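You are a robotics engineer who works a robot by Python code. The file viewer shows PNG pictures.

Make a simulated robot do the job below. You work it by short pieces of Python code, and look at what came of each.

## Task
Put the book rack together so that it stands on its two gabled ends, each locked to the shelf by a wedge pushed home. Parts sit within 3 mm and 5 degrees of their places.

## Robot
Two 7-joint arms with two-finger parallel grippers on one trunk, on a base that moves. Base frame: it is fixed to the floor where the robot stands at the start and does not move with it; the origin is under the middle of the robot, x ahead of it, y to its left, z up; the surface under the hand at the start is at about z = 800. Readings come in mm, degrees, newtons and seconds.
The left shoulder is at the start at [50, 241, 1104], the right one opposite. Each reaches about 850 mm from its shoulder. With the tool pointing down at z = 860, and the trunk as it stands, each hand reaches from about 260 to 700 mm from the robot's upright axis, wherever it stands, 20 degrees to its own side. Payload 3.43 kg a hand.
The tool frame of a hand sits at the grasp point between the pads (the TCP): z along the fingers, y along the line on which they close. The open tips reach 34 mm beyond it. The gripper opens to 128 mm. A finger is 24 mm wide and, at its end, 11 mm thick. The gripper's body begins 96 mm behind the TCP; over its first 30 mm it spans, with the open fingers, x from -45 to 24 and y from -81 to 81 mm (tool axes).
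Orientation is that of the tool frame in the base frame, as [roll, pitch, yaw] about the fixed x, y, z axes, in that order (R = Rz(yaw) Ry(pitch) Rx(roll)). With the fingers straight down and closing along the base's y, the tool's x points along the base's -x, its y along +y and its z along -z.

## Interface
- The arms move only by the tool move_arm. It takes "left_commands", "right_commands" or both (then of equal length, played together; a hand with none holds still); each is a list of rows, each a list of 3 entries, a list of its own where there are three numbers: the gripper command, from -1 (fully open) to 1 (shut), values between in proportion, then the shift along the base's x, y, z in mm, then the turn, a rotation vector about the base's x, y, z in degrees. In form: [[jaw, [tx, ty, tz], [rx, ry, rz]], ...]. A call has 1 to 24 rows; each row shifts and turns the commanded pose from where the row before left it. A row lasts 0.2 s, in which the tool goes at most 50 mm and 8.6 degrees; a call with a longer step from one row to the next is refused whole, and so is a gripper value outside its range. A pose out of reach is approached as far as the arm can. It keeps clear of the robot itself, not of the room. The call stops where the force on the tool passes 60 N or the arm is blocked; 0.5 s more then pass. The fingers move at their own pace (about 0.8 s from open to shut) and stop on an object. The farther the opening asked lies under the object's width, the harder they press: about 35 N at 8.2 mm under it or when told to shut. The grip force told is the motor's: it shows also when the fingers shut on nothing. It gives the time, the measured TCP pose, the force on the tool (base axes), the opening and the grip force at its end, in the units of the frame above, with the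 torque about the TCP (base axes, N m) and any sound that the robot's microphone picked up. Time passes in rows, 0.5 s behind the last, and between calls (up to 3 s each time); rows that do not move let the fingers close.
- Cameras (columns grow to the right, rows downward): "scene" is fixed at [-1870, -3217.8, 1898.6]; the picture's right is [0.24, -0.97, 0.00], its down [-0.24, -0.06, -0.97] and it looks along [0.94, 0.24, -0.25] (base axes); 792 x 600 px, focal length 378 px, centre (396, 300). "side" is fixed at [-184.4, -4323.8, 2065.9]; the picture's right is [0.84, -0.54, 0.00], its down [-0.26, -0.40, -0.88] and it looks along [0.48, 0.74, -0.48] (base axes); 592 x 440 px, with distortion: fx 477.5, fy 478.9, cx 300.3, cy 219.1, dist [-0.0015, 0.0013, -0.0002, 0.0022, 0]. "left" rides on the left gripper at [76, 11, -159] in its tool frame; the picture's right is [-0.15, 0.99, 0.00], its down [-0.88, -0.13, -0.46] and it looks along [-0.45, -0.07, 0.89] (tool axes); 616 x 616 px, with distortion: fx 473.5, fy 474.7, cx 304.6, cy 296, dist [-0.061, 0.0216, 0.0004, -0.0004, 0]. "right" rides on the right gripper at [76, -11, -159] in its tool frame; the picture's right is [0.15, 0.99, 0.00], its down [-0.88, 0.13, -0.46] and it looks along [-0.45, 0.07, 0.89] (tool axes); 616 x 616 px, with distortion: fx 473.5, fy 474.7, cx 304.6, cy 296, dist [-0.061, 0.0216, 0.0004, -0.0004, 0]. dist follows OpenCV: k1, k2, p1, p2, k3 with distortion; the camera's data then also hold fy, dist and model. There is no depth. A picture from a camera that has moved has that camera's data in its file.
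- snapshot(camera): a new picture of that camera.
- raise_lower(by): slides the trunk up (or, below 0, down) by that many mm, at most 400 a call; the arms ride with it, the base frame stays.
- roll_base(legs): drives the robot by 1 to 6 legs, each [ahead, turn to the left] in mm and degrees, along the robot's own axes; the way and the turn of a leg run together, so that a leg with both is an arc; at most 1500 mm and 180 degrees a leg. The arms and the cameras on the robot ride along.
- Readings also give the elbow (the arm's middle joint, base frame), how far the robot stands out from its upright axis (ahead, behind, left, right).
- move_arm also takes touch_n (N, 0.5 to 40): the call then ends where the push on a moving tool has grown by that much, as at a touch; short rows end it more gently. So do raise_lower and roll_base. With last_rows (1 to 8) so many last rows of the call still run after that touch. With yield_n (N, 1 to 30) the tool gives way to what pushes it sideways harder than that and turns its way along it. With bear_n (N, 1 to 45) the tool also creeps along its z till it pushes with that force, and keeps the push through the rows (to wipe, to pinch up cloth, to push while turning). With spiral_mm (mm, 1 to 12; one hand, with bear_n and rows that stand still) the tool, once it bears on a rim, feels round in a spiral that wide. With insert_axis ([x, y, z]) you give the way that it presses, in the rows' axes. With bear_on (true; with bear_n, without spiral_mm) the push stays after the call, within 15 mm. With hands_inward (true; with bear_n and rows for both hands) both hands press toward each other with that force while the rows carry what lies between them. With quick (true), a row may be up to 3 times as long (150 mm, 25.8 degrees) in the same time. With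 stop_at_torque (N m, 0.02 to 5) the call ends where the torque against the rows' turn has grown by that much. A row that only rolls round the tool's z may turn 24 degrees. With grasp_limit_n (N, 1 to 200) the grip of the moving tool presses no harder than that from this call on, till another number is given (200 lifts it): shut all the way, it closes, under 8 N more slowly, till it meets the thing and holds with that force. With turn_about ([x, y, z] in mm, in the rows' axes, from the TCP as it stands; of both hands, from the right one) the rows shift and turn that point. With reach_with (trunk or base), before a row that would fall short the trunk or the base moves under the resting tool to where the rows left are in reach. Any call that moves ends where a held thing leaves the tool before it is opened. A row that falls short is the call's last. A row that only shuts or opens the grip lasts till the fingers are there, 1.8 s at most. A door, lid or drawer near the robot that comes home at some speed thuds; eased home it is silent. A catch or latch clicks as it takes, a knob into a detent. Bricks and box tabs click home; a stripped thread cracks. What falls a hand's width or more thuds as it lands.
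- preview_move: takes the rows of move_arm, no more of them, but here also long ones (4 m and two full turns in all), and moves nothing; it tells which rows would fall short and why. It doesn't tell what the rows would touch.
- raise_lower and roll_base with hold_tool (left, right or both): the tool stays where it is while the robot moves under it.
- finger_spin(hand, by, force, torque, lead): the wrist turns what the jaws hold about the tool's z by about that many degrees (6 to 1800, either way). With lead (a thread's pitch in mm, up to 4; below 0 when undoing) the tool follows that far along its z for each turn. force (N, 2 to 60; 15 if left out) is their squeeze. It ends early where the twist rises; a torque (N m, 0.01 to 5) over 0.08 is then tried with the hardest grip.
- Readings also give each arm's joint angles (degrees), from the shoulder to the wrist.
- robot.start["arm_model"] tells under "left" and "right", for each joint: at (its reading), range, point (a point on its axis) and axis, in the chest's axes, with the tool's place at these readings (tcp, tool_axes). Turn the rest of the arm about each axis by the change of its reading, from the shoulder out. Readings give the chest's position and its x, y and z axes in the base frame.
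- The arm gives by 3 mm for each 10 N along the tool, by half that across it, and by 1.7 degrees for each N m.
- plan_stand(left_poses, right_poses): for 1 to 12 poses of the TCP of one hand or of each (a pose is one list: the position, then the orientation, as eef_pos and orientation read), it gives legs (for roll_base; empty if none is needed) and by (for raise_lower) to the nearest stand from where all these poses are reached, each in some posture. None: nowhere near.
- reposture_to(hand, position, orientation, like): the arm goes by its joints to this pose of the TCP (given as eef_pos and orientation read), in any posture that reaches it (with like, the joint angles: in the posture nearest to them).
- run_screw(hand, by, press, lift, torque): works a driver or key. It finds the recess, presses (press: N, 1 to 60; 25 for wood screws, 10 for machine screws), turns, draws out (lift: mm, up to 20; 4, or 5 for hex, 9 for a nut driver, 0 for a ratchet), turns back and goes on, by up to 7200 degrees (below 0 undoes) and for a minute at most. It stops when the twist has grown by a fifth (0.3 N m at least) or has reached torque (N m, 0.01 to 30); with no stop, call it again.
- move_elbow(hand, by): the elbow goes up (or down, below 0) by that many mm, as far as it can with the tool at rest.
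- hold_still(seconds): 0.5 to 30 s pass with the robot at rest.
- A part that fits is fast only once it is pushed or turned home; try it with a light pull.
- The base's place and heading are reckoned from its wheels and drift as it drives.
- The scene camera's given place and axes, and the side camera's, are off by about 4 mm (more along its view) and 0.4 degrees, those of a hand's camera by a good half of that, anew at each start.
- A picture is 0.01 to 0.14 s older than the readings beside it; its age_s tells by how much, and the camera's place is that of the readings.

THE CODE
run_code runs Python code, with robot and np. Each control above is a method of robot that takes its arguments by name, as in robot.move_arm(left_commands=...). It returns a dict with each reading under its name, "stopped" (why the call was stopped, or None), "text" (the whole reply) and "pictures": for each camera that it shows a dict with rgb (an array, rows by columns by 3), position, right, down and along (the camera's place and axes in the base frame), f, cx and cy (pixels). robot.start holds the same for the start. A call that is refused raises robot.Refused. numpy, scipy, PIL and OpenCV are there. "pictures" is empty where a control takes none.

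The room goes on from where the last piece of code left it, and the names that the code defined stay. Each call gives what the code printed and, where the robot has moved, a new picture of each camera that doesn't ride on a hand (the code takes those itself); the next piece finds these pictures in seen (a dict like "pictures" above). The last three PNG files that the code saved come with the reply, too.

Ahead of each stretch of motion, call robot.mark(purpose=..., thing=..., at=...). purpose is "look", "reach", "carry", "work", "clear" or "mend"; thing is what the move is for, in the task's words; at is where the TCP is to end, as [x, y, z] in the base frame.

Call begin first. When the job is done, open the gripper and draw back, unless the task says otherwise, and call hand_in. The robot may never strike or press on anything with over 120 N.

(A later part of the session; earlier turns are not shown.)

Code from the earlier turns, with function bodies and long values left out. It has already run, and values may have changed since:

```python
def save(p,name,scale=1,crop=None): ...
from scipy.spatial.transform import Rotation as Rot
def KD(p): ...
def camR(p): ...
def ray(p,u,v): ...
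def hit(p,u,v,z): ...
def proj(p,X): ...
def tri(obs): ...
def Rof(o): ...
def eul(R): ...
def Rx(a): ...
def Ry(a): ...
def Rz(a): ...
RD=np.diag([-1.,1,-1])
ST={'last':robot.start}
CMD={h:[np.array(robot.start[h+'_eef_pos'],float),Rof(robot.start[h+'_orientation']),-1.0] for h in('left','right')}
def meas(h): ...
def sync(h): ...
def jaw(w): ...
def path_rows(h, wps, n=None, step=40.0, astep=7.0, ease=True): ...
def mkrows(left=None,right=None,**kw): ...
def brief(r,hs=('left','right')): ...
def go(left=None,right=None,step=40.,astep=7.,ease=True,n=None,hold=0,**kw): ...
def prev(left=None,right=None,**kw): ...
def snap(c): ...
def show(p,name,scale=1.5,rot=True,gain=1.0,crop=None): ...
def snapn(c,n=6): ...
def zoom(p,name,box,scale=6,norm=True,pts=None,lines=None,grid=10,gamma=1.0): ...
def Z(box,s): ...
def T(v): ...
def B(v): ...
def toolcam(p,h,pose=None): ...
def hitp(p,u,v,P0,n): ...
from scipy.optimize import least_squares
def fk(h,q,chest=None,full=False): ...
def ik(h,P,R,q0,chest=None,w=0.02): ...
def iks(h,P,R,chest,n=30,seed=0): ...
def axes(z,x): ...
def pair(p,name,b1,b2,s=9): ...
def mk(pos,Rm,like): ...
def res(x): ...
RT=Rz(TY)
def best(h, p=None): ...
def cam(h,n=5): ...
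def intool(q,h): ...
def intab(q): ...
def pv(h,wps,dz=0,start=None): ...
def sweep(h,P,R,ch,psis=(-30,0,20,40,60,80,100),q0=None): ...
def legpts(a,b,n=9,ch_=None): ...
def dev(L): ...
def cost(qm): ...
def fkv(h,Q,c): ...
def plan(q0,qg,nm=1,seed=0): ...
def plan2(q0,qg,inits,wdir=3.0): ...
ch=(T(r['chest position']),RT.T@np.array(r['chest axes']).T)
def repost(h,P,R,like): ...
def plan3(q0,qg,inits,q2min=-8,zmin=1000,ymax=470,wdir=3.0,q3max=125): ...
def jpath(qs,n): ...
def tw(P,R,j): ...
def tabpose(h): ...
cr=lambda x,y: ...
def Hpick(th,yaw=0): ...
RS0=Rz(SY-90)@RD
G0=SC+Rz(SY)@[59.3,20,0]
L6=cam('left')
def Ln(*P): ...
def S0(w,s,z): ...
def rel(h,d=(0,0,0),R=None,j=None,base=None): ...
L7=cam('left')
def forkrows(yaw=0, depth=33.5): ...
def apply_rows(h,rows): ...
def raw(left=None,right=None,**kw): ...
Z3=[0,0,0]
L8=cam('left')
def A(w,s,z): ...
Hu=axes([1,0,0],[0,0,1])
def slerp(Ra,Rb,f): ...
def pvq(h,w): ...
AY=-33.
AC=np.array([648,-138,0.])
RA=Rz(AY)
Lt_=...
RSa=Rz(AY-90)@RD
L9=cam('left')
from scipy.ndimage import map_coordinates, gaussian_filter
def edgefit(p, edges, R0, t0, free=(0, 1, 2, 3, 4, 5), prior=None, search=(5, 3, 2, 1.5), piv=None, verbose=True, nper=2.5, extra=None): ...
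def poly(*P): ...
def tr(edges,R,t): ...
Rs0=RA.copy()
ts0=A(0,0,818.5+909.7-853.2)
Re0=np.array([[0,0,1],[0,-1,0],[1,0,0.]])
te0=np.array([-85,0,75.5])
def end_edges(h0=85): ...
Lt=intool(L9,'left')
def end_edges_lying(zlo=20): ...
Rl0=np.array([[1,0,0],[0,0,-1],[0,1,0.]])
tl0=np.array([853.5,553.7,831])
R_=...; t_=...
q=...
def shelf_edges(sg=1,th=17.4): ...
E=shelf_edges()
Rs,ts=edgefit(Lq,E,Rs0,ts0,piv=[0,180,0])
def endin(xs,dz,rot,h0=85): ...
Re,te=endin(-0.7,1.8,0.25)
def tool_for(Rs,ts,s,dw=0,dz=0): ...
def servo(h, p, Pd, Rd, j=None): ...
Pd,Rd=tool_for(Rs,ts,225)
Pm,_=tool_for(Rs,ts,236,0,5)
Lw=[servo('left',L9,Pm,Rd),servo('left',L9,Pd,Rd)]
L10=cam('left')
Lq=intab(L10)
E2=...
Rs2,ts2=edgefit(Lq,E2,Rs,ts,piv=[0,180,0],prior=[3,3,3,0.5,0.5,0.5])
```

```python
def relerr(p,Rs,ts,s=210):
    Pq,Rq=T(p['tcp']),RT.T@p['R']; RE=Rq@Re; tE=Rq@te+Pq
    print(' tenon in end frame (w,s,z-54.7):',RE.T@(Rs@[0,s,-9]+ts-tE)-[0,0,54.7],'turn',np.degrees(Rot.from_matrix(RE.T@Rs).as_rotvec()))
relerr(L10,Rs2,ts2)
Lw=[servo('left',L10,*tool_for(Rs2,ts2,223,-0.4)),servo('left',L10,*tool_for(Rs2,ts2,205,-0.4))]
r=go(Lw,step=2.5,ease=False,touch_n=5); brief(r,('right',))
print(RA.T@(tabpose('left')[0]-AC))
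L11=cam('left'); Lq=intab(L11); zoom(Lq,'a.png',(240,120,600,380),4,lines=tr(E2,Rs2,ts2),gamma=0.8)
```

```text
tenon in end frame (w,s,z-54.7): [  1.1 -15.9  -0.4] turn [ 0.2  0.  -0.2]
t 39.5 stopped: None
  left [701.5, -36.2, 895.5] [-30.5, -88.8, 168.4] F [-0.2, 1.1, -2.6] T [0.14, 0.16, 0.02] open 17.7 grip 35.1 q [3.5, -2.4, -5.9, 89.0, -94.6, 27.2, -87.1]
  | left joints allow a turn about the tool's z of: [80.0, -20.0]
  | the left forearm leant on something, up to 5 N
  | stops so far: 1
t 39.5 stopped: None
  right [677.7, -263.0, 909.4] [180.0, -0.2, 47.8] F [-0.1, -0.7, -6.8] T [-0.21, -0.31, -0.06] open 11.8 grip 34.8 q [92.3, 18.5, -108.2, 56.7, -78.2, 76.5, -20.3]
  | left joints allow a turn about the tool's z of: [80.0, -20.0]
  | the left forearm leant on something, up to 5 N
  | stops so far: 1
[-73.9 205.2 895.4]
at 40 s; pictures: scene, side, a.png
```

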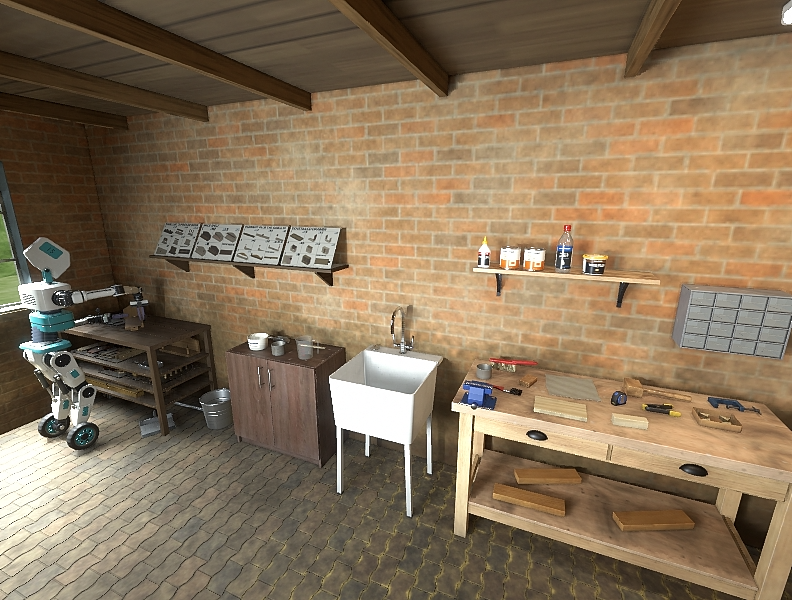

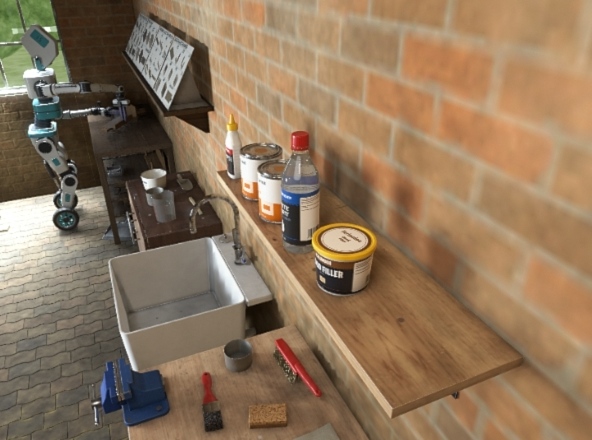

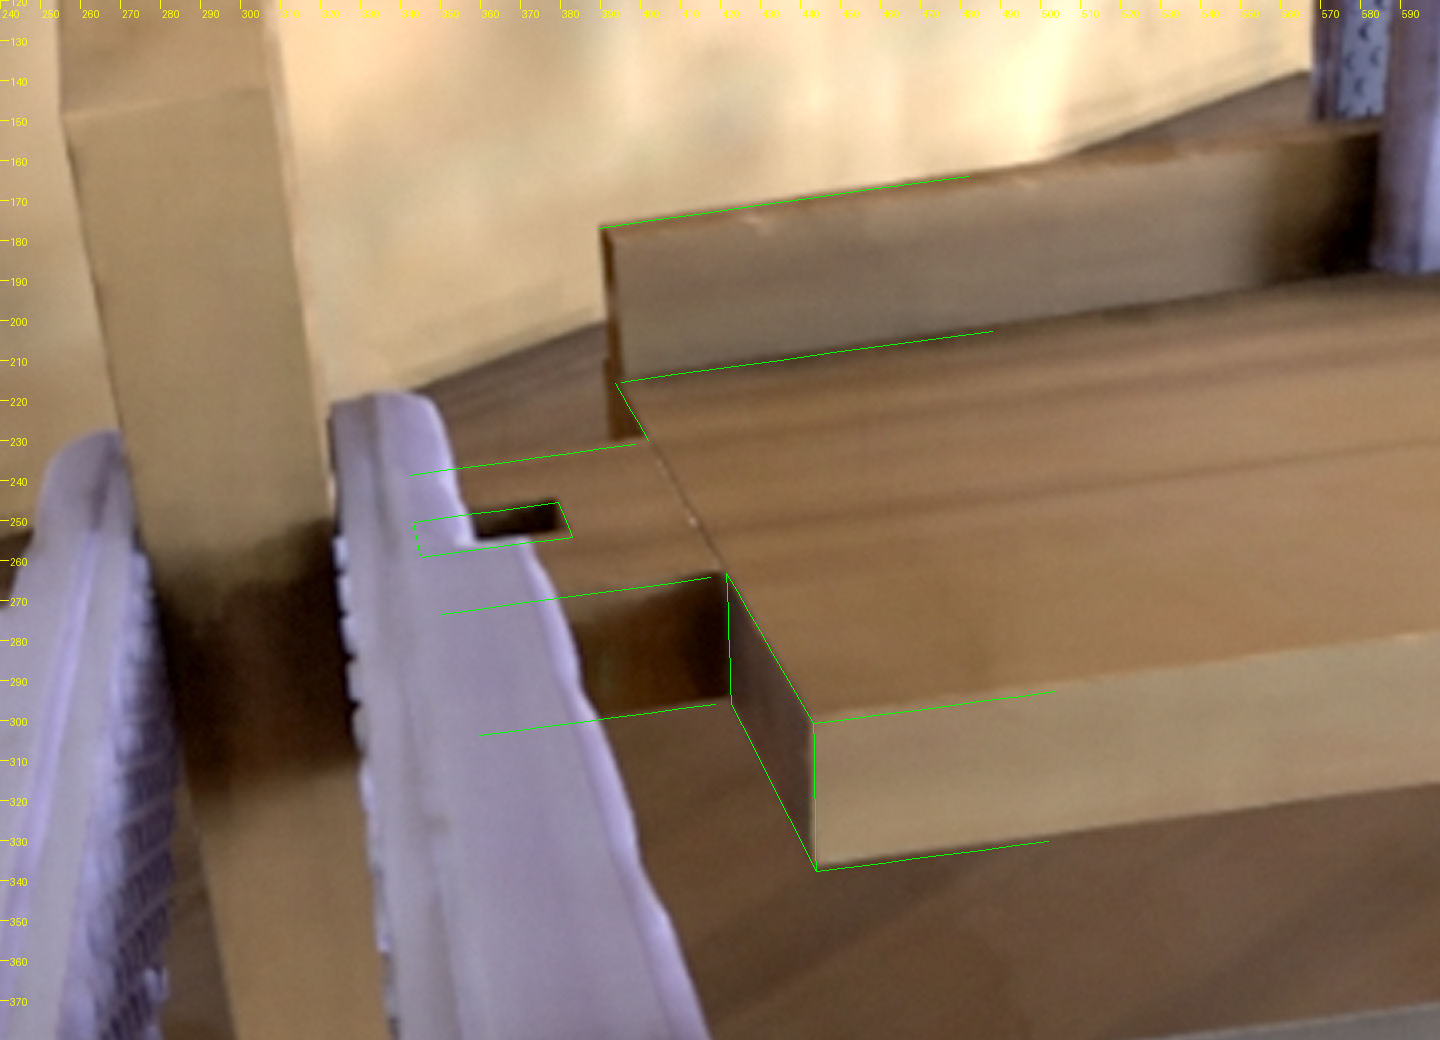

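```python
qn=np.array(ST['last']['left_joint angles']); P,R,pts=fk('left',qn,ch,True); print(np.array(pts))
zoom(seen['scene'],'a.png',(10,250,180,380),8,norm=False,grid=0)
zoom(seen['side'],'b.png',(15,55,155,155),10,norm=False,grid=0)
for ps,a,b,E_ in sweep('left',P,R,ch,psis=(-10,0,10,20,30,40,60,80)): print('  ',ps,a.round(),b[4:].round(),E_.round())
```

```text
[[ 162.3  185.8 1202.6]
 [ 162.3  250.2 1202.6]
 [ 168.   246.3 1109.8]
 [ 201.1  235.2  894.8]
 [ 297.3  224.4  879.3]
 [ 499.9  203.3  888.9]
 [ 546.   173.3  890.1]]
   -10 [  3.  -7.  -1.  89.  81. -32.  92.] [-99.  32. -88.] [199. 210. 897.]
   0 [  4.  -1.  -8.  89.  87. -25.  93.] [-93.  25. -87.] [202. 245. 895.]
   10 [  5.   6. -15.  89.  94. -18.  93.] [-86.  18. -87.] [209. 279. 897.]
   20 [  7.  13. -23.  89. 106. -11.  88.] [-74.  11. -92.] [219. 311. 904.]
   30 [ 11.  19. -31.  89. 141.  -5.  59.] [ -39.    5. -121.] [234. 341. 914.]
   40 [  15.   25.  -40.   89. -131.   -6.  -21.] [ 49.   6. 159.] [251. 367. 929.]
   60 [ 27.  33. -60.  89. -93. -19. -46.] [ 87.  19. 134.] [293. 406. 968.]
   80 [ 43.  38. -84.  89. -80. -34. -44.] [100.  34. 136.] [ 340.  424. 1016.]
at 40 s; pictures: a.png, b.png
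```

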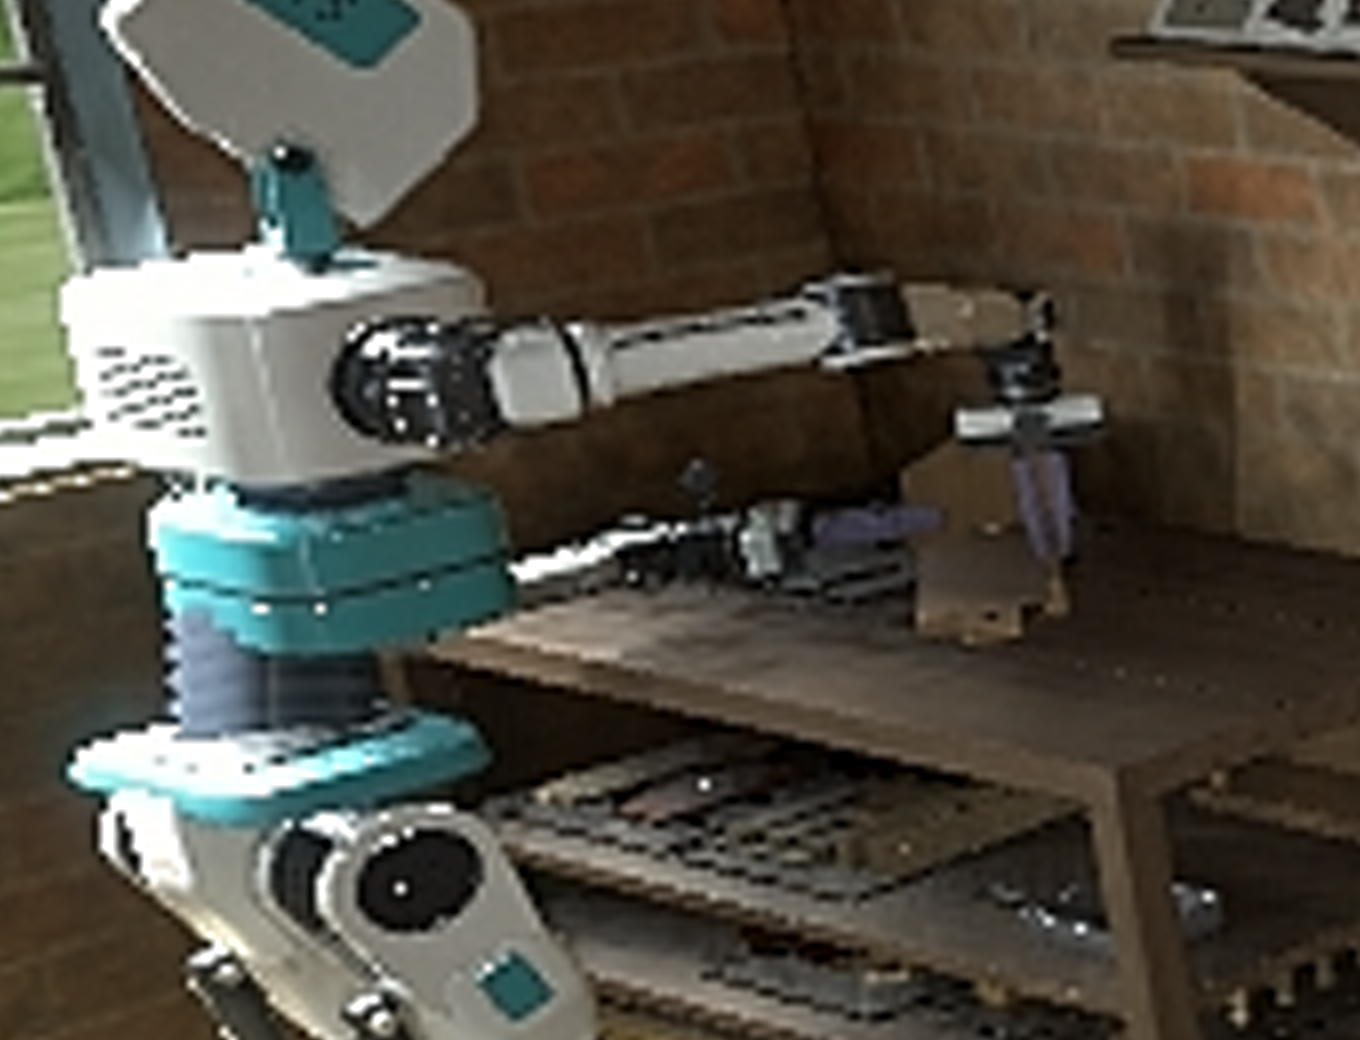

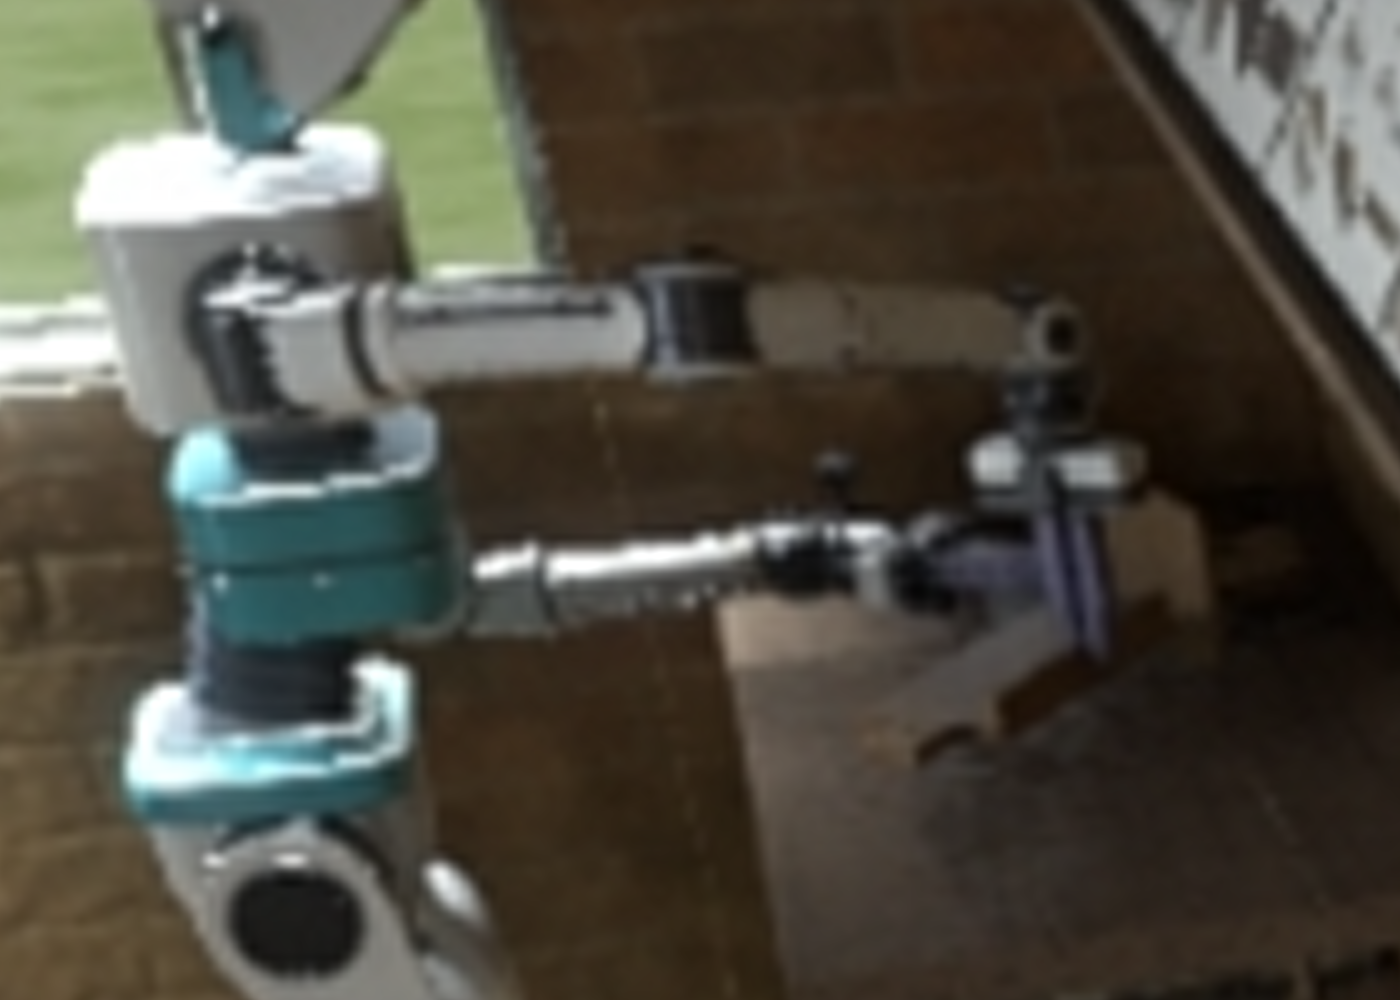

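```python
es=Rs2[:,1]
robot.mark(purpose='carry',thing='tenon of the shelf into the first gabled end',at=[float(x) for x in CMD['right'][0]+B(es*50)])
Lw=[rel('left',es*4)]; Rw=[rel('right',es*52)]
r=go(Lw,Rw,n=11,ease=False,touch_n=6)
print(RA.T@(tabpose('left')[0]-AC),RA.T@(tabpose('right')[0]-AC))
L12=cam('left'); Lq=intab(L12); zoom(Lq,'a.png',(200,100,600,400),3.6,gamma=0.8)
```

```text
t 42.1 stopped: None
  left [703.4, -31.1, 896.1] [-33.9, -88.6, 172.0] F [0.9, 1.3, -1.6] T [0.12, 0.14, 0.06] open 17.7 grip 34.9 q [3.7, -2.0, -5.6, 88.9, -94.4, 27.4, -87.0]
  right [710.8, -225.4, 911.7] [179.9, 0.0, 48.0] F [-0.8, -1.3, -6.5] T [-0.28, -0.31, 0.15] open 11.8 grip 35.4 q [89.6, 5.7, -106.7, 37.4, -76.9, 79.7, -26.5]
  | left joints allow a turn about the tool's z of: [80.0, -30.0]
  | right joints allow a turn about the tool's z of: [200.0, -140.0]
  | stops so far: 1
[-75.4 210.  895.7] [ 60.   71.2 911. ]
at 42 s; pictures: scene, side, a.png
```

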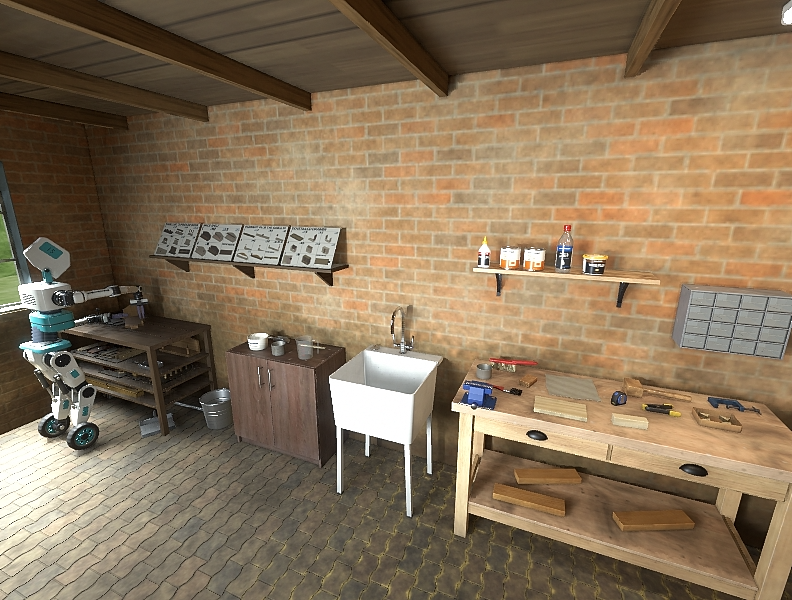

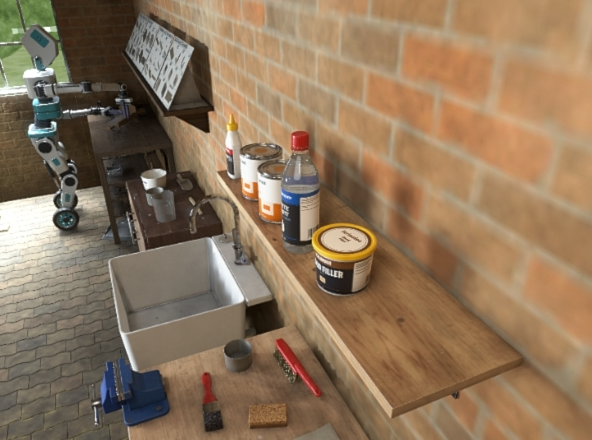

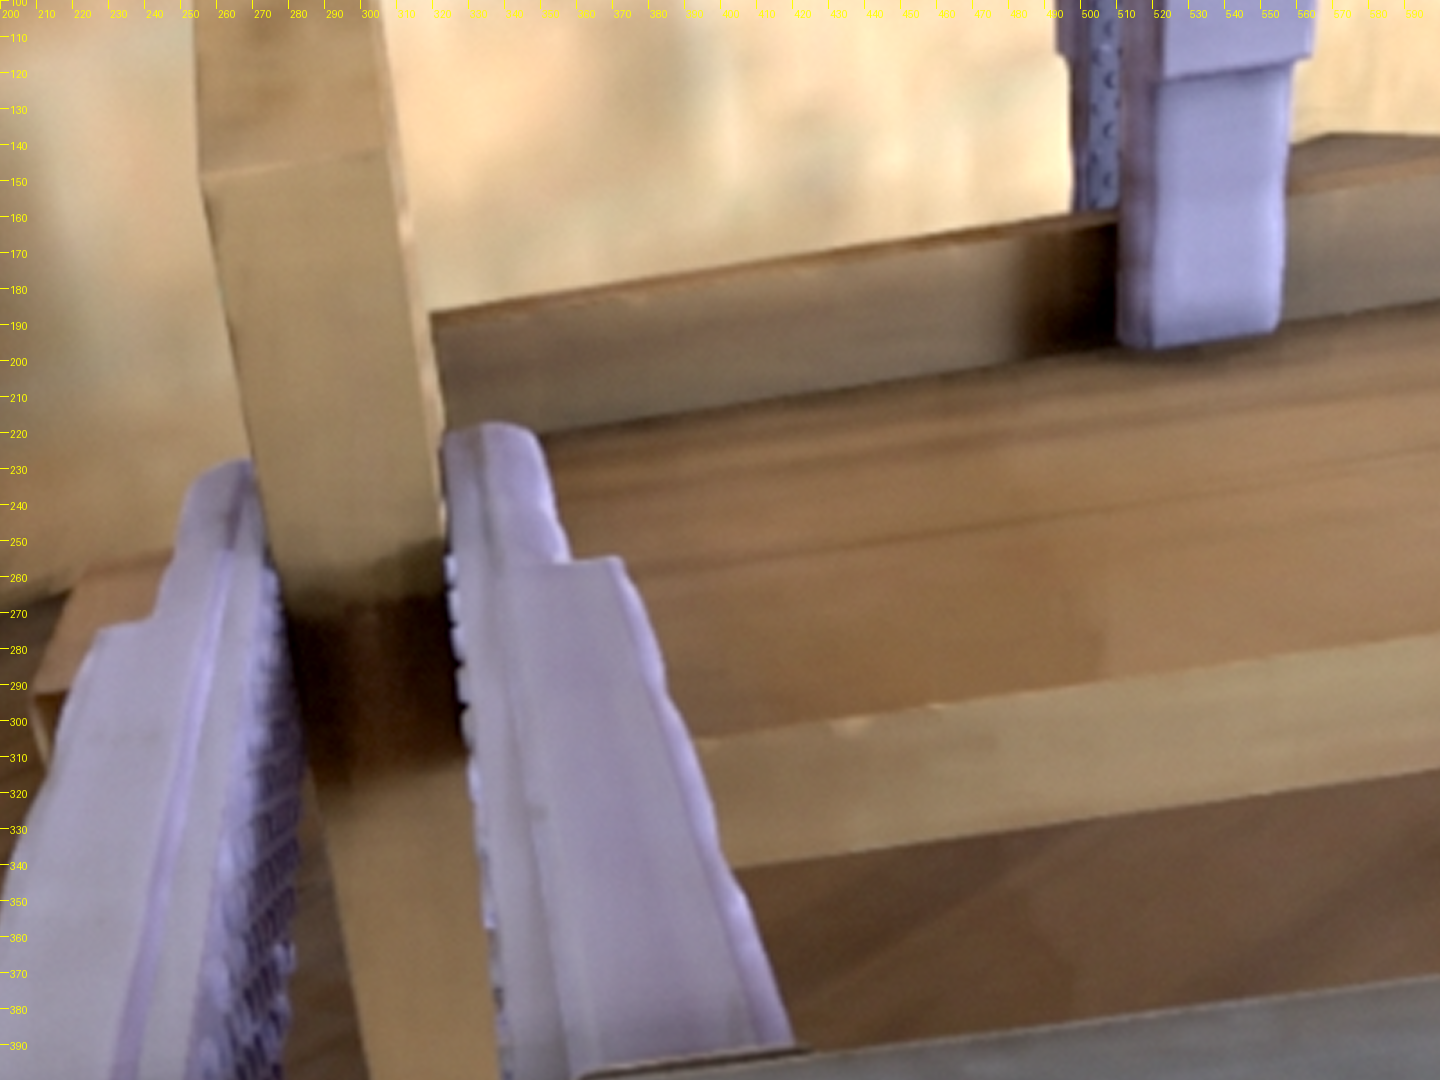

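```python
robot.mark(purpose='carry',thing='first gabled end, with the shelf, down onto the table',at=[float(x) for x in CMD['left'][0]+[0,0,-10]])
zl0,zr0=tabpose('left')[0][2],tabpose('right')[0][2]
r=go([rel('left',es*0.5+[0,0,-13])],[rel('right',es*0.8+[0,0,-13])],n=9,ease=False,touch_n=3)
print(RA.T@(tabpose('left')[0]-AC),RA.T@(tabpose('right')[0]-AC),zl0,zr0)
```

```text
t 44.5 stopped: stopped in row 9 (left hand): the force on the tool changed by as much as was asked; the commanded pose now lies on the row's line, as far along as the tool got
  left [703.2, -31.5, 885.0] [-31.2, -88.5, 169.6] F [1.0, 1.6, -1.5] T [0.11, 0.08, 0.26] open 17.7 grip 34.5 q [3.7, -2.9, -4.6, 86.5, -90.6, 27.9, -92.3]
  right [713.7, -223.7, 900.6] [179.8, 0.1, 48.3] F [-3.4, -1.3, -6.9] T [-0.28, -0.19, 0.25] open 11.8 grip 34.9 q [88.4, 4.9, -106.8, 35.6, -77.2, 78.8, -27.5]
  | left joints allow a turn about the tool's z of: [80.0, -40.0]
  | right joints allow a turn about the tool's z of: [200.0, -140.0]
  | stops so far: 1
  | stopped in row 9 (left hand): the force on the tool changed by as much as was asked; the commanded pose now lies on the row's line, as far along as the tool got
[-75.3 210.4 884.4] [ 61.4  73.4 900.4] 895.7310291114568 910.9805062480134
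at 44 s; pictures: scene, side
```

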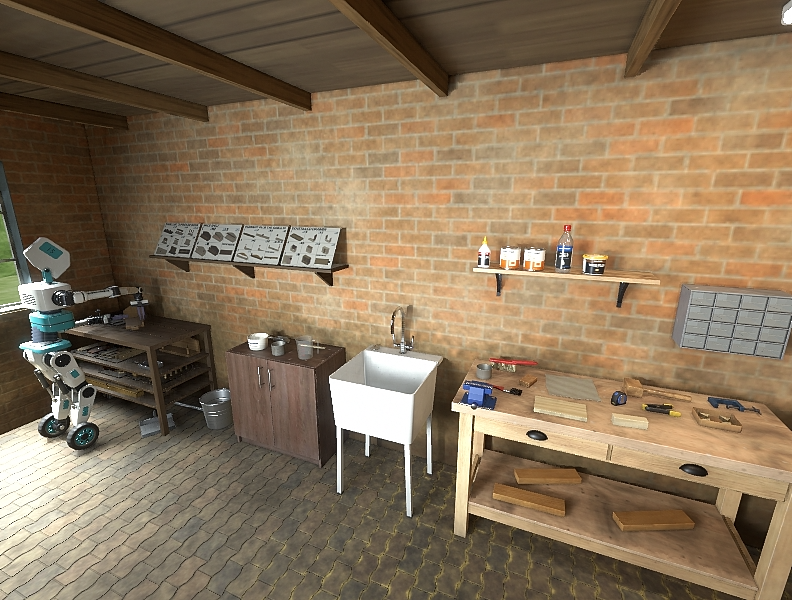

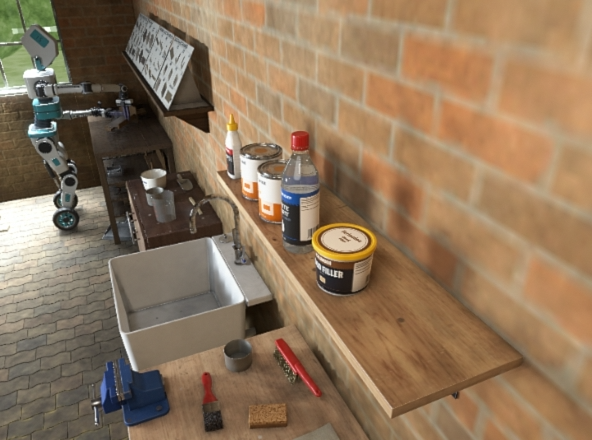

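```python
def jac(h,q):
    P,R=fk(h,q,ch); J=np.zeros((6,7))
    for i in range(7):
        d=q.copy(); d[i]+=0.01; p,r=fk(h,d,ch); J[:3,i]=(p-P)/0.01; J[3:,i]=np.degrees(Rot.from_matrix(r@R.T).as_rotvec())/0.01*5
    return P,R,J
def sim(h,q,wps,step=15,astep=3,lam=0.05,show=True):
    q=np.array(q,float); P0,R0=fk(h,q,ch); out=[]
    for P1,R1 in wps:
        P1=np.array(P1,float); n=int(max(np.linalg.norm(P1-P0)/step,np.degrees(Rot.from_matrix(R1@R0.T).magnitude())/astep))+1
        for f in np.linspace(0,1,n+1)[1:]:
            Pd=P0+f*(P1-P0);Rd=slerp(R0,R1,f)
            for it in range(2):
                P,R,J=jac(h,q); e=np.concatenate([Pd-P,5*np.degrees(Rot.from_matrix(Rd@R.T).as_rotvec())])
                q=q+J.T@np.linalg.solve(J@J.T+lam*np.eye(6),e)
        P0,R0=P1,R1; out.append(q.copy())
        if show: print('   ',q.round(),'elbow',fk(h,q,ch,True)[2][3].round())
    return out
_=sim('left',[22.5,15.9,20.6,69.7,-129.9,34.5,-136.9],Lt_)
print('real [9.2, -3.0, 3.1, 88.6, -104.1, 36.8, -77.0]')
_=sim('right',[121.9,49.1,-101.8,72.1,-74.2,108.1,-140.7],[([G0[0],G0[1],960],RS0),([G0[0],G0[1],853],RS0),(A(59.3,20,911),RSa)])
print('real [91.3, 44.3, -114.0, 79.3, -84.6, 67.6, -46.5] [92.4, 18.6, -108.2, 56.7, -78.2, 76.5, -20.4]')
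```

```text
[  20.   16.   22.   77. -126.   34. -138.] elbow [281. 341. 930.]
    [  14.    7.   26.   90. -119.   40. -125.] elbow [255. 298. 910.]
    [  12.  -11.   24.  100. -122.   57.  -85.] elbow [246. 201. 908.]
    [  13.  -20.   22.   89. -116.   54.  -86.] elbow [246. 153. 920.]
real [9.2, -3.0, 3.1, 88.6, -104.1, 36.8, -77.0]
    [ 104.   47. -113.   84.  -79.   79.  -46.] elbow [ 383. -446. 1250.]
    [  93.   44. -116.   80.  -83.   67.  -46.] elbow [ 398. -435. 1205.]
    [  94.   18. -111.   57.  -76.   76.  -21.] elbow [ 462. -311. 1217.]
real [91.3, 44.3, -114.0, 79.3, -84.6, 67.6, -46.5] [92.4, 18.6, -108.2, 56.7, -78.2, 76.5, -20.4]
at 44 s; pictures: none, as the robot has not moved
```

```python
Pn,Rn=tabpose('left'); qn=np.array(ST['last']['left_joint angles']); print(Pn,Rn[:,2]*100)
def lvl(Wc,yaw,pitch=0,roll=0):
    R=Rz(yaw)@Ry(-pitch)@Rx(roll)@Hu; return (np.array(Wc,float)+236*R[:,2],R)
back=(Pn-Rn[:,2]*52+[0,0,4],Rn); W0=back[0]-236*Rn[:,2]; print(W0)
for pit in(-2,0,2):
    print(pit)
    way=[back,lvl([458,240,893],-18,pit),lvl([458,248,897],-4,pit),lvl([458,256,900],10,pit),lvl([458,262,903],18,pit)]
    qs=sim('left',qn,way,step=5,astep=1.5,lam=0.5)
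for ps,a,b,E_ in sweep('left',*way[-1],ch,psis=(0,20,40,60,80,100)): print('  ',ps,a.round(),b[4:].round(),E_.round())
for P,R in[([700,227,915],Hpick(9)),([781,227,887],Hpick(9)),([783,227,878],Hpick(17.5))]:
    print(P)
    for ps,a,b,E_ in sweep('left',np.array(P,float),R,ch,psis=(40,60,80,100)): print('  ',ps,a.round(),b[4:].round(),E_.round())
```

```text
[699.4  79.5 884.4] [ 84.2 -53.9   2.2]
[456.9 234.7 882. ]
-2
    [ -5.   0.  -3.  97. -91.  29. -89.] elbow [157. 252. 892.]
    [  -5.   -3.    1.   98. -109.   20.  -74.] elbow [157. 234. 892.]
    [  -4.  -11.    9.   99. -121.   16.  -69.] elbow [162. 194. 897.]
    [  -1.  -19.   19.  100. -129.   12.  -69.] elbow [175. 155. 907.]
    [   1.  -23.   24.  100. -133.    9.  -69.] elbow [186. 135. 915.]
0
    [ -5.   0.  -3.  97. -91.  29. -89.] elbow [157. 252. 892.]
    [  -5.   -3.    1.   98. -103.   19.  -79.] elbow [157. 236. 892.]
    [  -4.  -10.    8.   99. -115.   14.  -74.] elbow [161. 201. 896.]
    [  -2.  -17.   17.  100. -123.   10.  -73.] elbow [172. 163. 905.]
    [   0.  -22.   22.  100. -126.    7.  -74.] elbow [182. 143. 912.]
2
    [ -5.   0.  -3.  97. -91.  29. -89.] elbow [157. 252. 892.]
    [ -5.  -3.   1.  99. -98.  19. -84.] elbow [157. 236. 892.]
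    [  -4.   -8.    7.   99. -107.   12.  -80.] elbow [160. 209. 895.]
    [  -2.  -15.   15.  100. -115.    7.  -79.] elbow [169. 173. 902.]
    [  -1.  -19.   20.  100. -118.    4.  -80.] elbow [177. 154. 908.]
   0 [  -5.   -0.    2.  100.  -77.  -16. -105.] [103.  16.  75.] [158. 250. 892.]
   20 [ -3.  15. -11. 100. -73. -31. -94.] [107.  31.  86.] [164. 326. 902.]
   40 [  2.  29. -26. 100. -67. -46. -86.] [113.  46.  94.] [189. 394. 929.]
   60 [ 13.  41. -46. 100. -60. -60. -77.] [120.  60. 103.] [229. 445. 970.]
   80 [ 31.  49. -72. 100. -51. -73. -68.] [129.  73. 112.] [ 279.  473. 1021.]
   100 [  55.   50. -103.  100.  -41.  -84.  -57.] [139.  84. 123.] [ 334.  475. 1075.]
[700, 227, 915]
   40 [  8.  30. -32. 107. -37. -39. 158.] [143.  39. -22.] [219. 396. 934.]
   60 [ 21.  42. -52. 107. -39. -49. 176.] [141.  49.  -4.] [262. 445. 982.]
   80 [  42.   48.  -79.  107.  -36.  -59. -168.] [144.  59.  12.] [ 312.  469. 1041.]
   100 [  65.   47. -109.  107.  -31.  -69. -153.] [149.  69.  27.] [ 363.  465. 1104.]
[781, 227, 887]
   40 [ 21.  24. -36.  85. -41. -31. 164.] [139.  31. -16.] [282. 366. 941.]
   60 [  32.   33.  -56.   85.  -41.  -40. -178.] [139.  40.   2.] [314. 407. 982.]
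   80 [  47.   38.  -80.   85.  -37.  -49. -162.] [143.  49.  18.] [ 352.  428. 1033.]
   100 [  64.   38. -105.   85.  -31.  -56. -148.] [149.  56.  32.] [ 391.  425. 1087.]
[783, 227, 878]
   40 [ 24.  24. -35.  87. -21. -36. 147.] [159.  36. -33.] [292. 368. 946.]
   60 [ 35.  34. -55.  87. -22. -42. 168.] [158.  42. -12.] [323. 410. 990.]
   80 [  50.   39.  -79.   87.  -21.  -47. -174.] [159.  47.   6.] [ 358.  431. 1044.]
   100 [  68.   39. -105.   87.  -18.  -52. -156.] [162.  52.  24.] [ 395.  429. 1101.]
at 44 s; pictures: none, as the robot has not moved
```

```python
def conedir(Wc,psi):
    S=ch[0]+np.array([50,241.2,0]); d=np.array(Wc)-S; D=np.linalg.norm(d); u=d/D
    q=sweep('left',np.array(Wc)+236*np.array([1,0,0]),Hu,ch,psis=(psi,))[0][1]
    q=q.copy(); q[5]=0; P,R=fk('left',q,ch); return R[:,2]
for Wc in([465,300,925],[465,330,925]):
  for psi in(25,35):
    z=conedir(Wc,psi); Rv=axes(z,[0,0,1]); Pv=np.array(Wc)+236*z; print(Wc,psi,Pv,np.degrees(np.arctan2(z[1],z[0])),np.degrees(np.arcsin(z[2])))
    qs=sim('left',qn,[back,(Pv,Rv)],step=5,astep=1.5,lam=0.5)
    print([ (ps,E_.round()) for ps,a,b,E_ in sweep('left',Pv,Rv,ch,psis=(0,10))])
AY2=-20.;AC2=np.array([620,-170,0.]);RA2=Rz(AY2)
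def A2(w,s,z): return AC2+RA2@[w,s,z]
Pr,Rr=tabpose('right'); C0=Pr-RA@[59.3,20,0]; C0[2]=0
def turnway(z=916):
    out=[(Pr+[0,0,8],Rr)]
    for f in np.linspace(0,1,9)[1:]:
        yaw=AY+f*(AY2-180-AY); C=C0+min(f*1.3,1)*(AC2-C0); out.append((C+Rz(yaw)@[59.3,20,z],Rz(yaw-90)@RD))
    return out
print(pvq('right',turnway())); _=sim('right',ST['last']['right_joint angles'],turnway())
```

```text
[465, 300, 925] 25 [695.5 258.  953.5] -10.325327863841187 6.936408773124457
    [ -5.   0.  -3.  97. -91.  29. -89.] elbow [157. 252. 892.]
    [ -2.   1.   8. 102. -97.  18. -79.] elbow [169. 260. 892.]
[(0, array([170., 251., 892.])), (10, array([166., 290., 895.]))]
[465, 300, 925] 35 [689.3 228.4 941.4] -17.697329293871718 3.996398811202686
    [ -5.   0.  -3.  97. -91.  29. -89.] elbow [157. 252. 892.]
    [ -3.   4.   6. 102. -99.  23. -74.] elbow [167. 275. 893.]
[(0, array([170., 251., 892.])), (10, array([166., 290., 895.]))]
[465, 330, 925] 25 [698.5 310.7 953.3] -4.724447557924763 6.8908045534986915
    [ -5.   0.  -3.  97. -91.  29. -89.] elbow [157. 252. 892.]
    [ -2.   3.  12. 101. -96.  16. -78.] elbow [172. 270. 893.]
[(0, array([176., 254., 892.])), (10, array([168., 292., 895.]))]
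[465, 330, 925] 35 [695.3 281.  941.3] -12.023267603400413 3.950604760419719
    [ -5.   0.  -3.  97. -91.  29. -89.] elbow [157. 252. 892.]
    [ -2.   6.  10. 101. -98.  21. -73.] elbow [170. 284. 894.]
[(0, array([176., 254., 892.])), (10, array([168., 292., 895.]))]
every row is in reach
    [  89.    5. -107.   36.  -77.   80.  -27.] elbow [ 473. -240. 1193.]
    [  93.   15. -108.   51.  -77.   78.   -2.] elbow [ 467. -294. 1210.]
    [  95.   23. -110.   64.  -78.   76.   23.] elbow [ 454. -337. 1222.]
    [  98.   30. -113.   76.  -78.   74.   48.] elbow [ 438. -373. 1232.]
    [ 100.   36. -115.   86.  -80.   72.   73.] elbow [ 421. -400. 1242.]
    [ 103.   40. -117.   95.  -81.   71.   98.] elbow [ 406. -419. 1249.]
    [ 105.   43. -119.  102.  -83.   69.  124.] elbow [ 397. -429. 1255.]
    [ 106.   41. -120.  105.  -83.   69.  149.] elbow [ 401. -422. 1259.]
    [ 106.   38. -120.  105.  -82.   68.  173.] elbow [ 412. -407. 1263.]
at 44 s; pictures: scene, side
```

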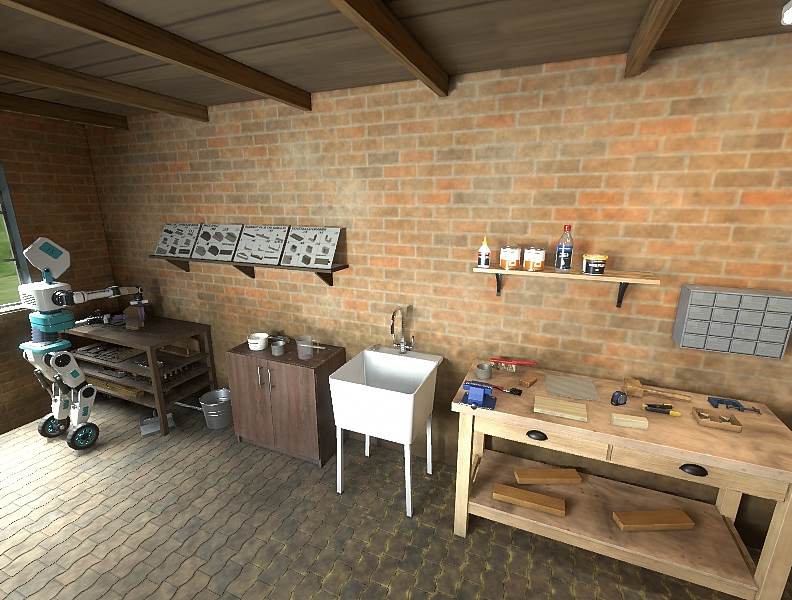

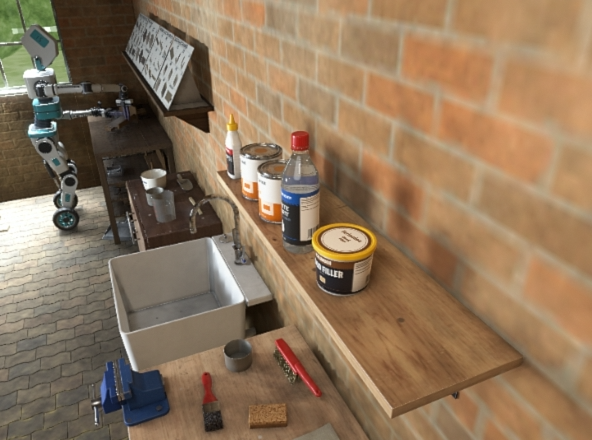

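```python
AY2=-12.;AC2=np.array([650,-160,0.]);RA2=Rz(AY2)
robot.mark(purpose='clear',thing='first gabled end',at=[float(x) for x in B(back[0])])
for h in('left',): CMD[h][0],CMD[h][1]=best(h)
j=jaw(50)
r=raw([[j,Z3,Z3]]*3+[[j,[float(x) for x in B(-Rn[:,2]*d+es*d*0.09+[0,0,d*0.12])],Z3] for d in(10,22,22,10)]); brief(r,('right',))
L13=cam('left'); zoom(L13,'a.png',(0,0,616,420),2.4,gamma=0.8,grid=20)
```

```text
t 47.1 stopped: None
  left [659.6, 15.0, 890.5] [-38.3, -88.6, 176.3] F [-0.4, -0.6, -0.8] T [-0.01, -0.02, -0.02] open 50.3 grip 0.0 q [-5.8, 2.3, -2.8, 98.2, -89.7, 29.9, -88.3]
  | left joints allow a turn about the tool's z of: [80.0, -260.0]
  | stops so far: 1
t 47.1 stopped: None
  right [712.3, -223.9, 901.7] [179.7, 0.1, 47.9] F [-0.3, -0.3, -8.8] T [-0.37, -0.2, -0.02] open 11.8 grip 35.3 q [88.4, 4.8, -106.9, 35.8, -77.3, 78.9, -26.8]
  | left joints allow a turn about the tool's z of: [80.0, -260.0]
  | stops so far: 1
at 47 s; pictures: scene, side, a.png
```

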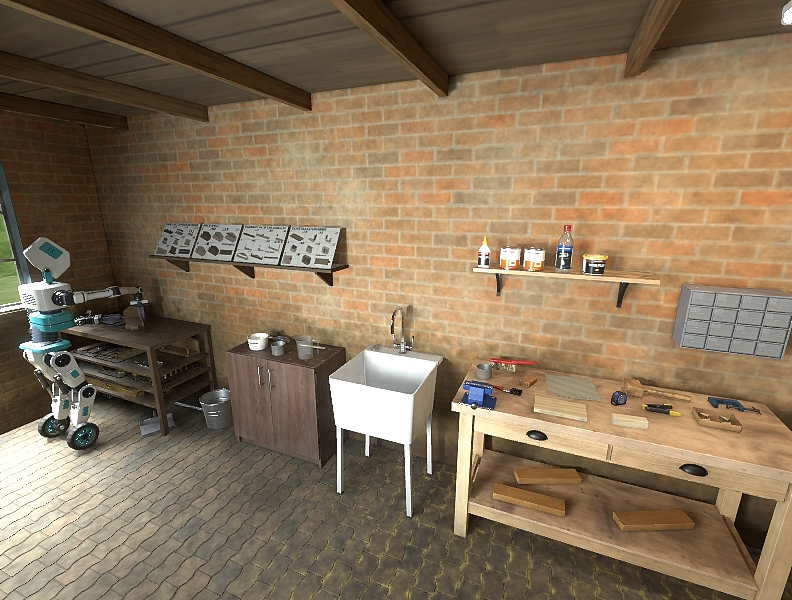

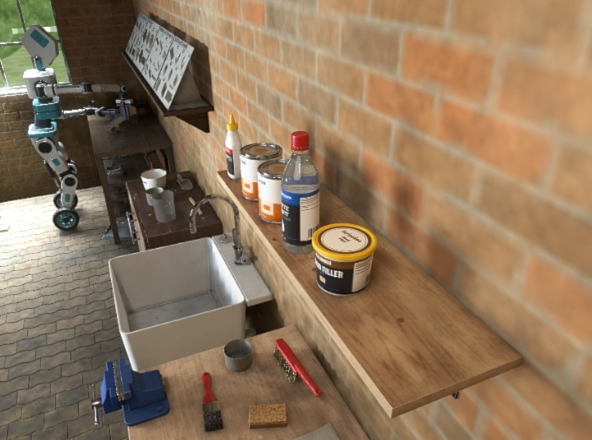

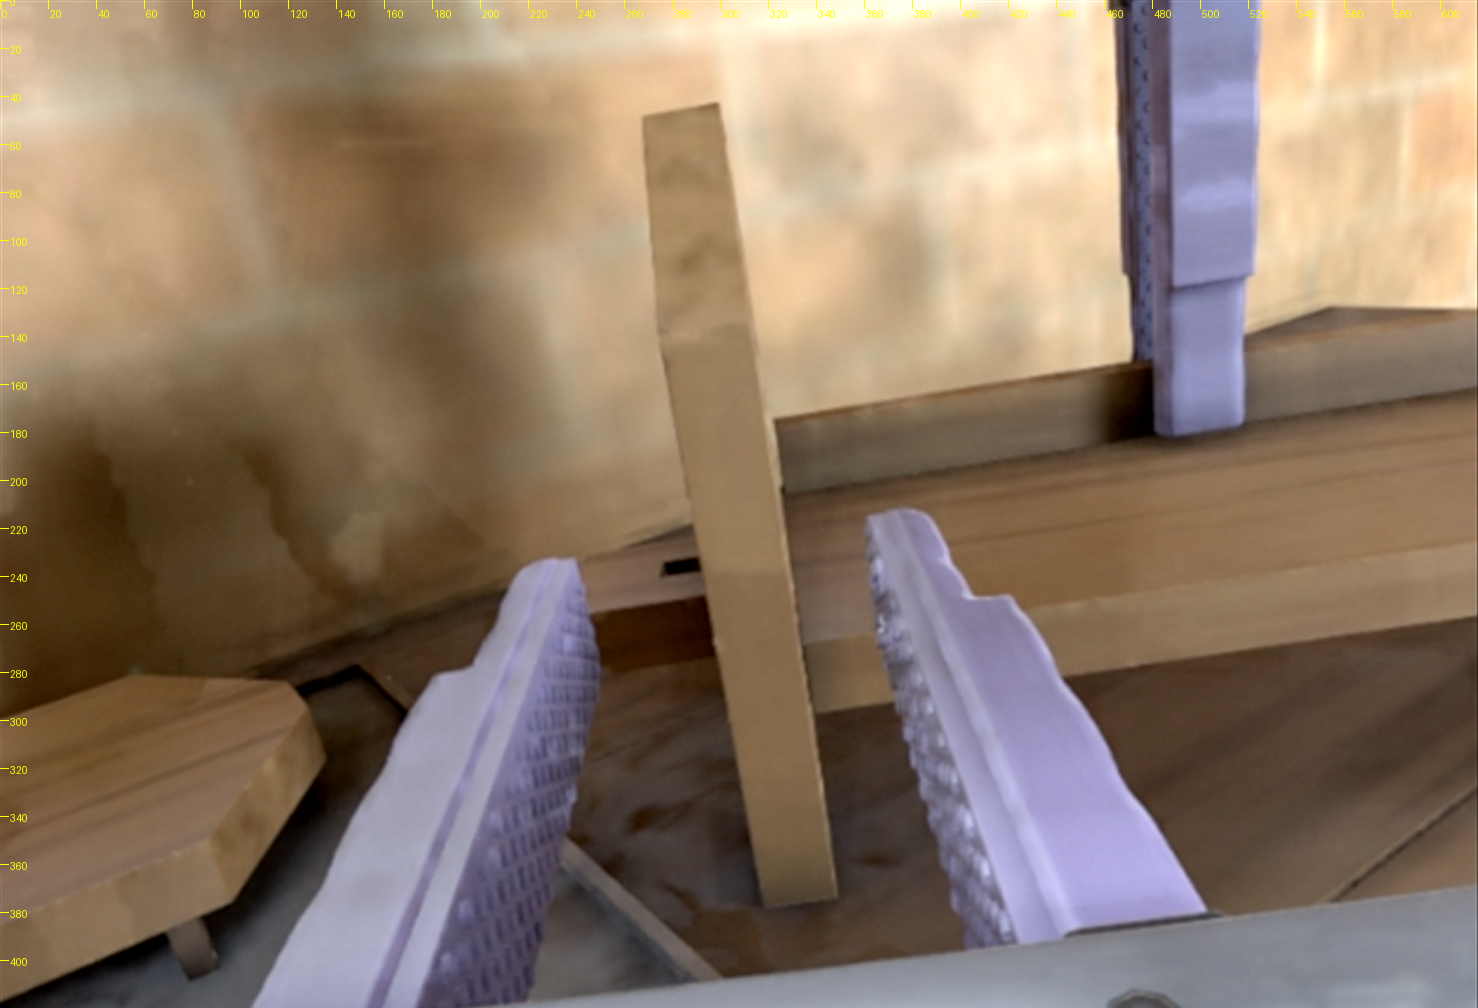

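```python
Wc=[465,330,925]; z=conedir(Wc,35); Rv=axes(z,[0,0,1]); Pv=np.array(Wc)+236*z
CMD['right'][0],CMD['right'][1]=best('right'); CMD['left'][0],CMD['left'][1]=best('left')
Pr,Rr=tabpose('right'); C0=Pr-RA@[59.3,20,0]; C0[2]=0
way=turnway(914); way[0]=(Pr+[0,0,10],Rr)
print(pvq('right',way))
Rw=[tw(P,R,1) for P,R in way]; Lw=[tw(Pv,Rv,-1)]
rows,_=mkrows(Lw,Rw,step=40,astep=7,n=24)
lr=path_rows('left',Lw,n=10)+[[-1,Z3,Z3]]*14
for x in lr: x[0]=-1
robot.mark(purpose='carry',thing='shelf, turned round for the second gabled end',at=[float(x) for x in Rw[-1][0]])
print(max(np.linalg.norm(x[2]) for x in rows['right_commands']))
r=raw(lr,rows['right_commands']); print(T(r['left_elbow']),tabpose('left')[0],RA2.T@(tabpose('right')[0]-AC2))
L14=cam('left'); R9=cam('right'); zoom(L14,'a.png',(0,0,616,420),2.4,gamma=0.8,grid=20); zoom(R9,'b.png',(0,0,616,420),2.4,gamma=0.8,grid=20)
zoom(seen['scene'],'c.png',(50,260,220,380),8,norm=False,grid=0)
```

```text
every row is in reach
6.983441419768966
t 53.1 stopped: None
  left [731.0, 167.2, 942.3] [1.4, -86.3, 157.6] F [-0.3, 0.2, -0.5] T [0.04, 0.0, 0.05] open 127.4 grip 0.0 q [-2.4, 5.8, 9.4, 100.9, -98.2, 20.9, -73.1]
  right [555.2, -257.1, 913.5] [-179.9, 0.0, -110.7] F [-0.7, -0.1, -8.6] T [0.38, 0.42, -0.05] open 11.8 grip 35.5 q [103.9, 34.4, -119.1, 97.2, -80.8, 67.9, 159.9]
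  | left joints allow a turn about the tool's z of: [180.0, -70.0]
  | right joints allow a turn about the tool's z of: [10.0, -330.0]
  | stops so far: 1
[167.7 284.8 897.7] [695.3 279.8 941.3] [-59.1 -19.7 913.1]
at 53 s; pictures: scene, side, a.png, b.png, c.png
```

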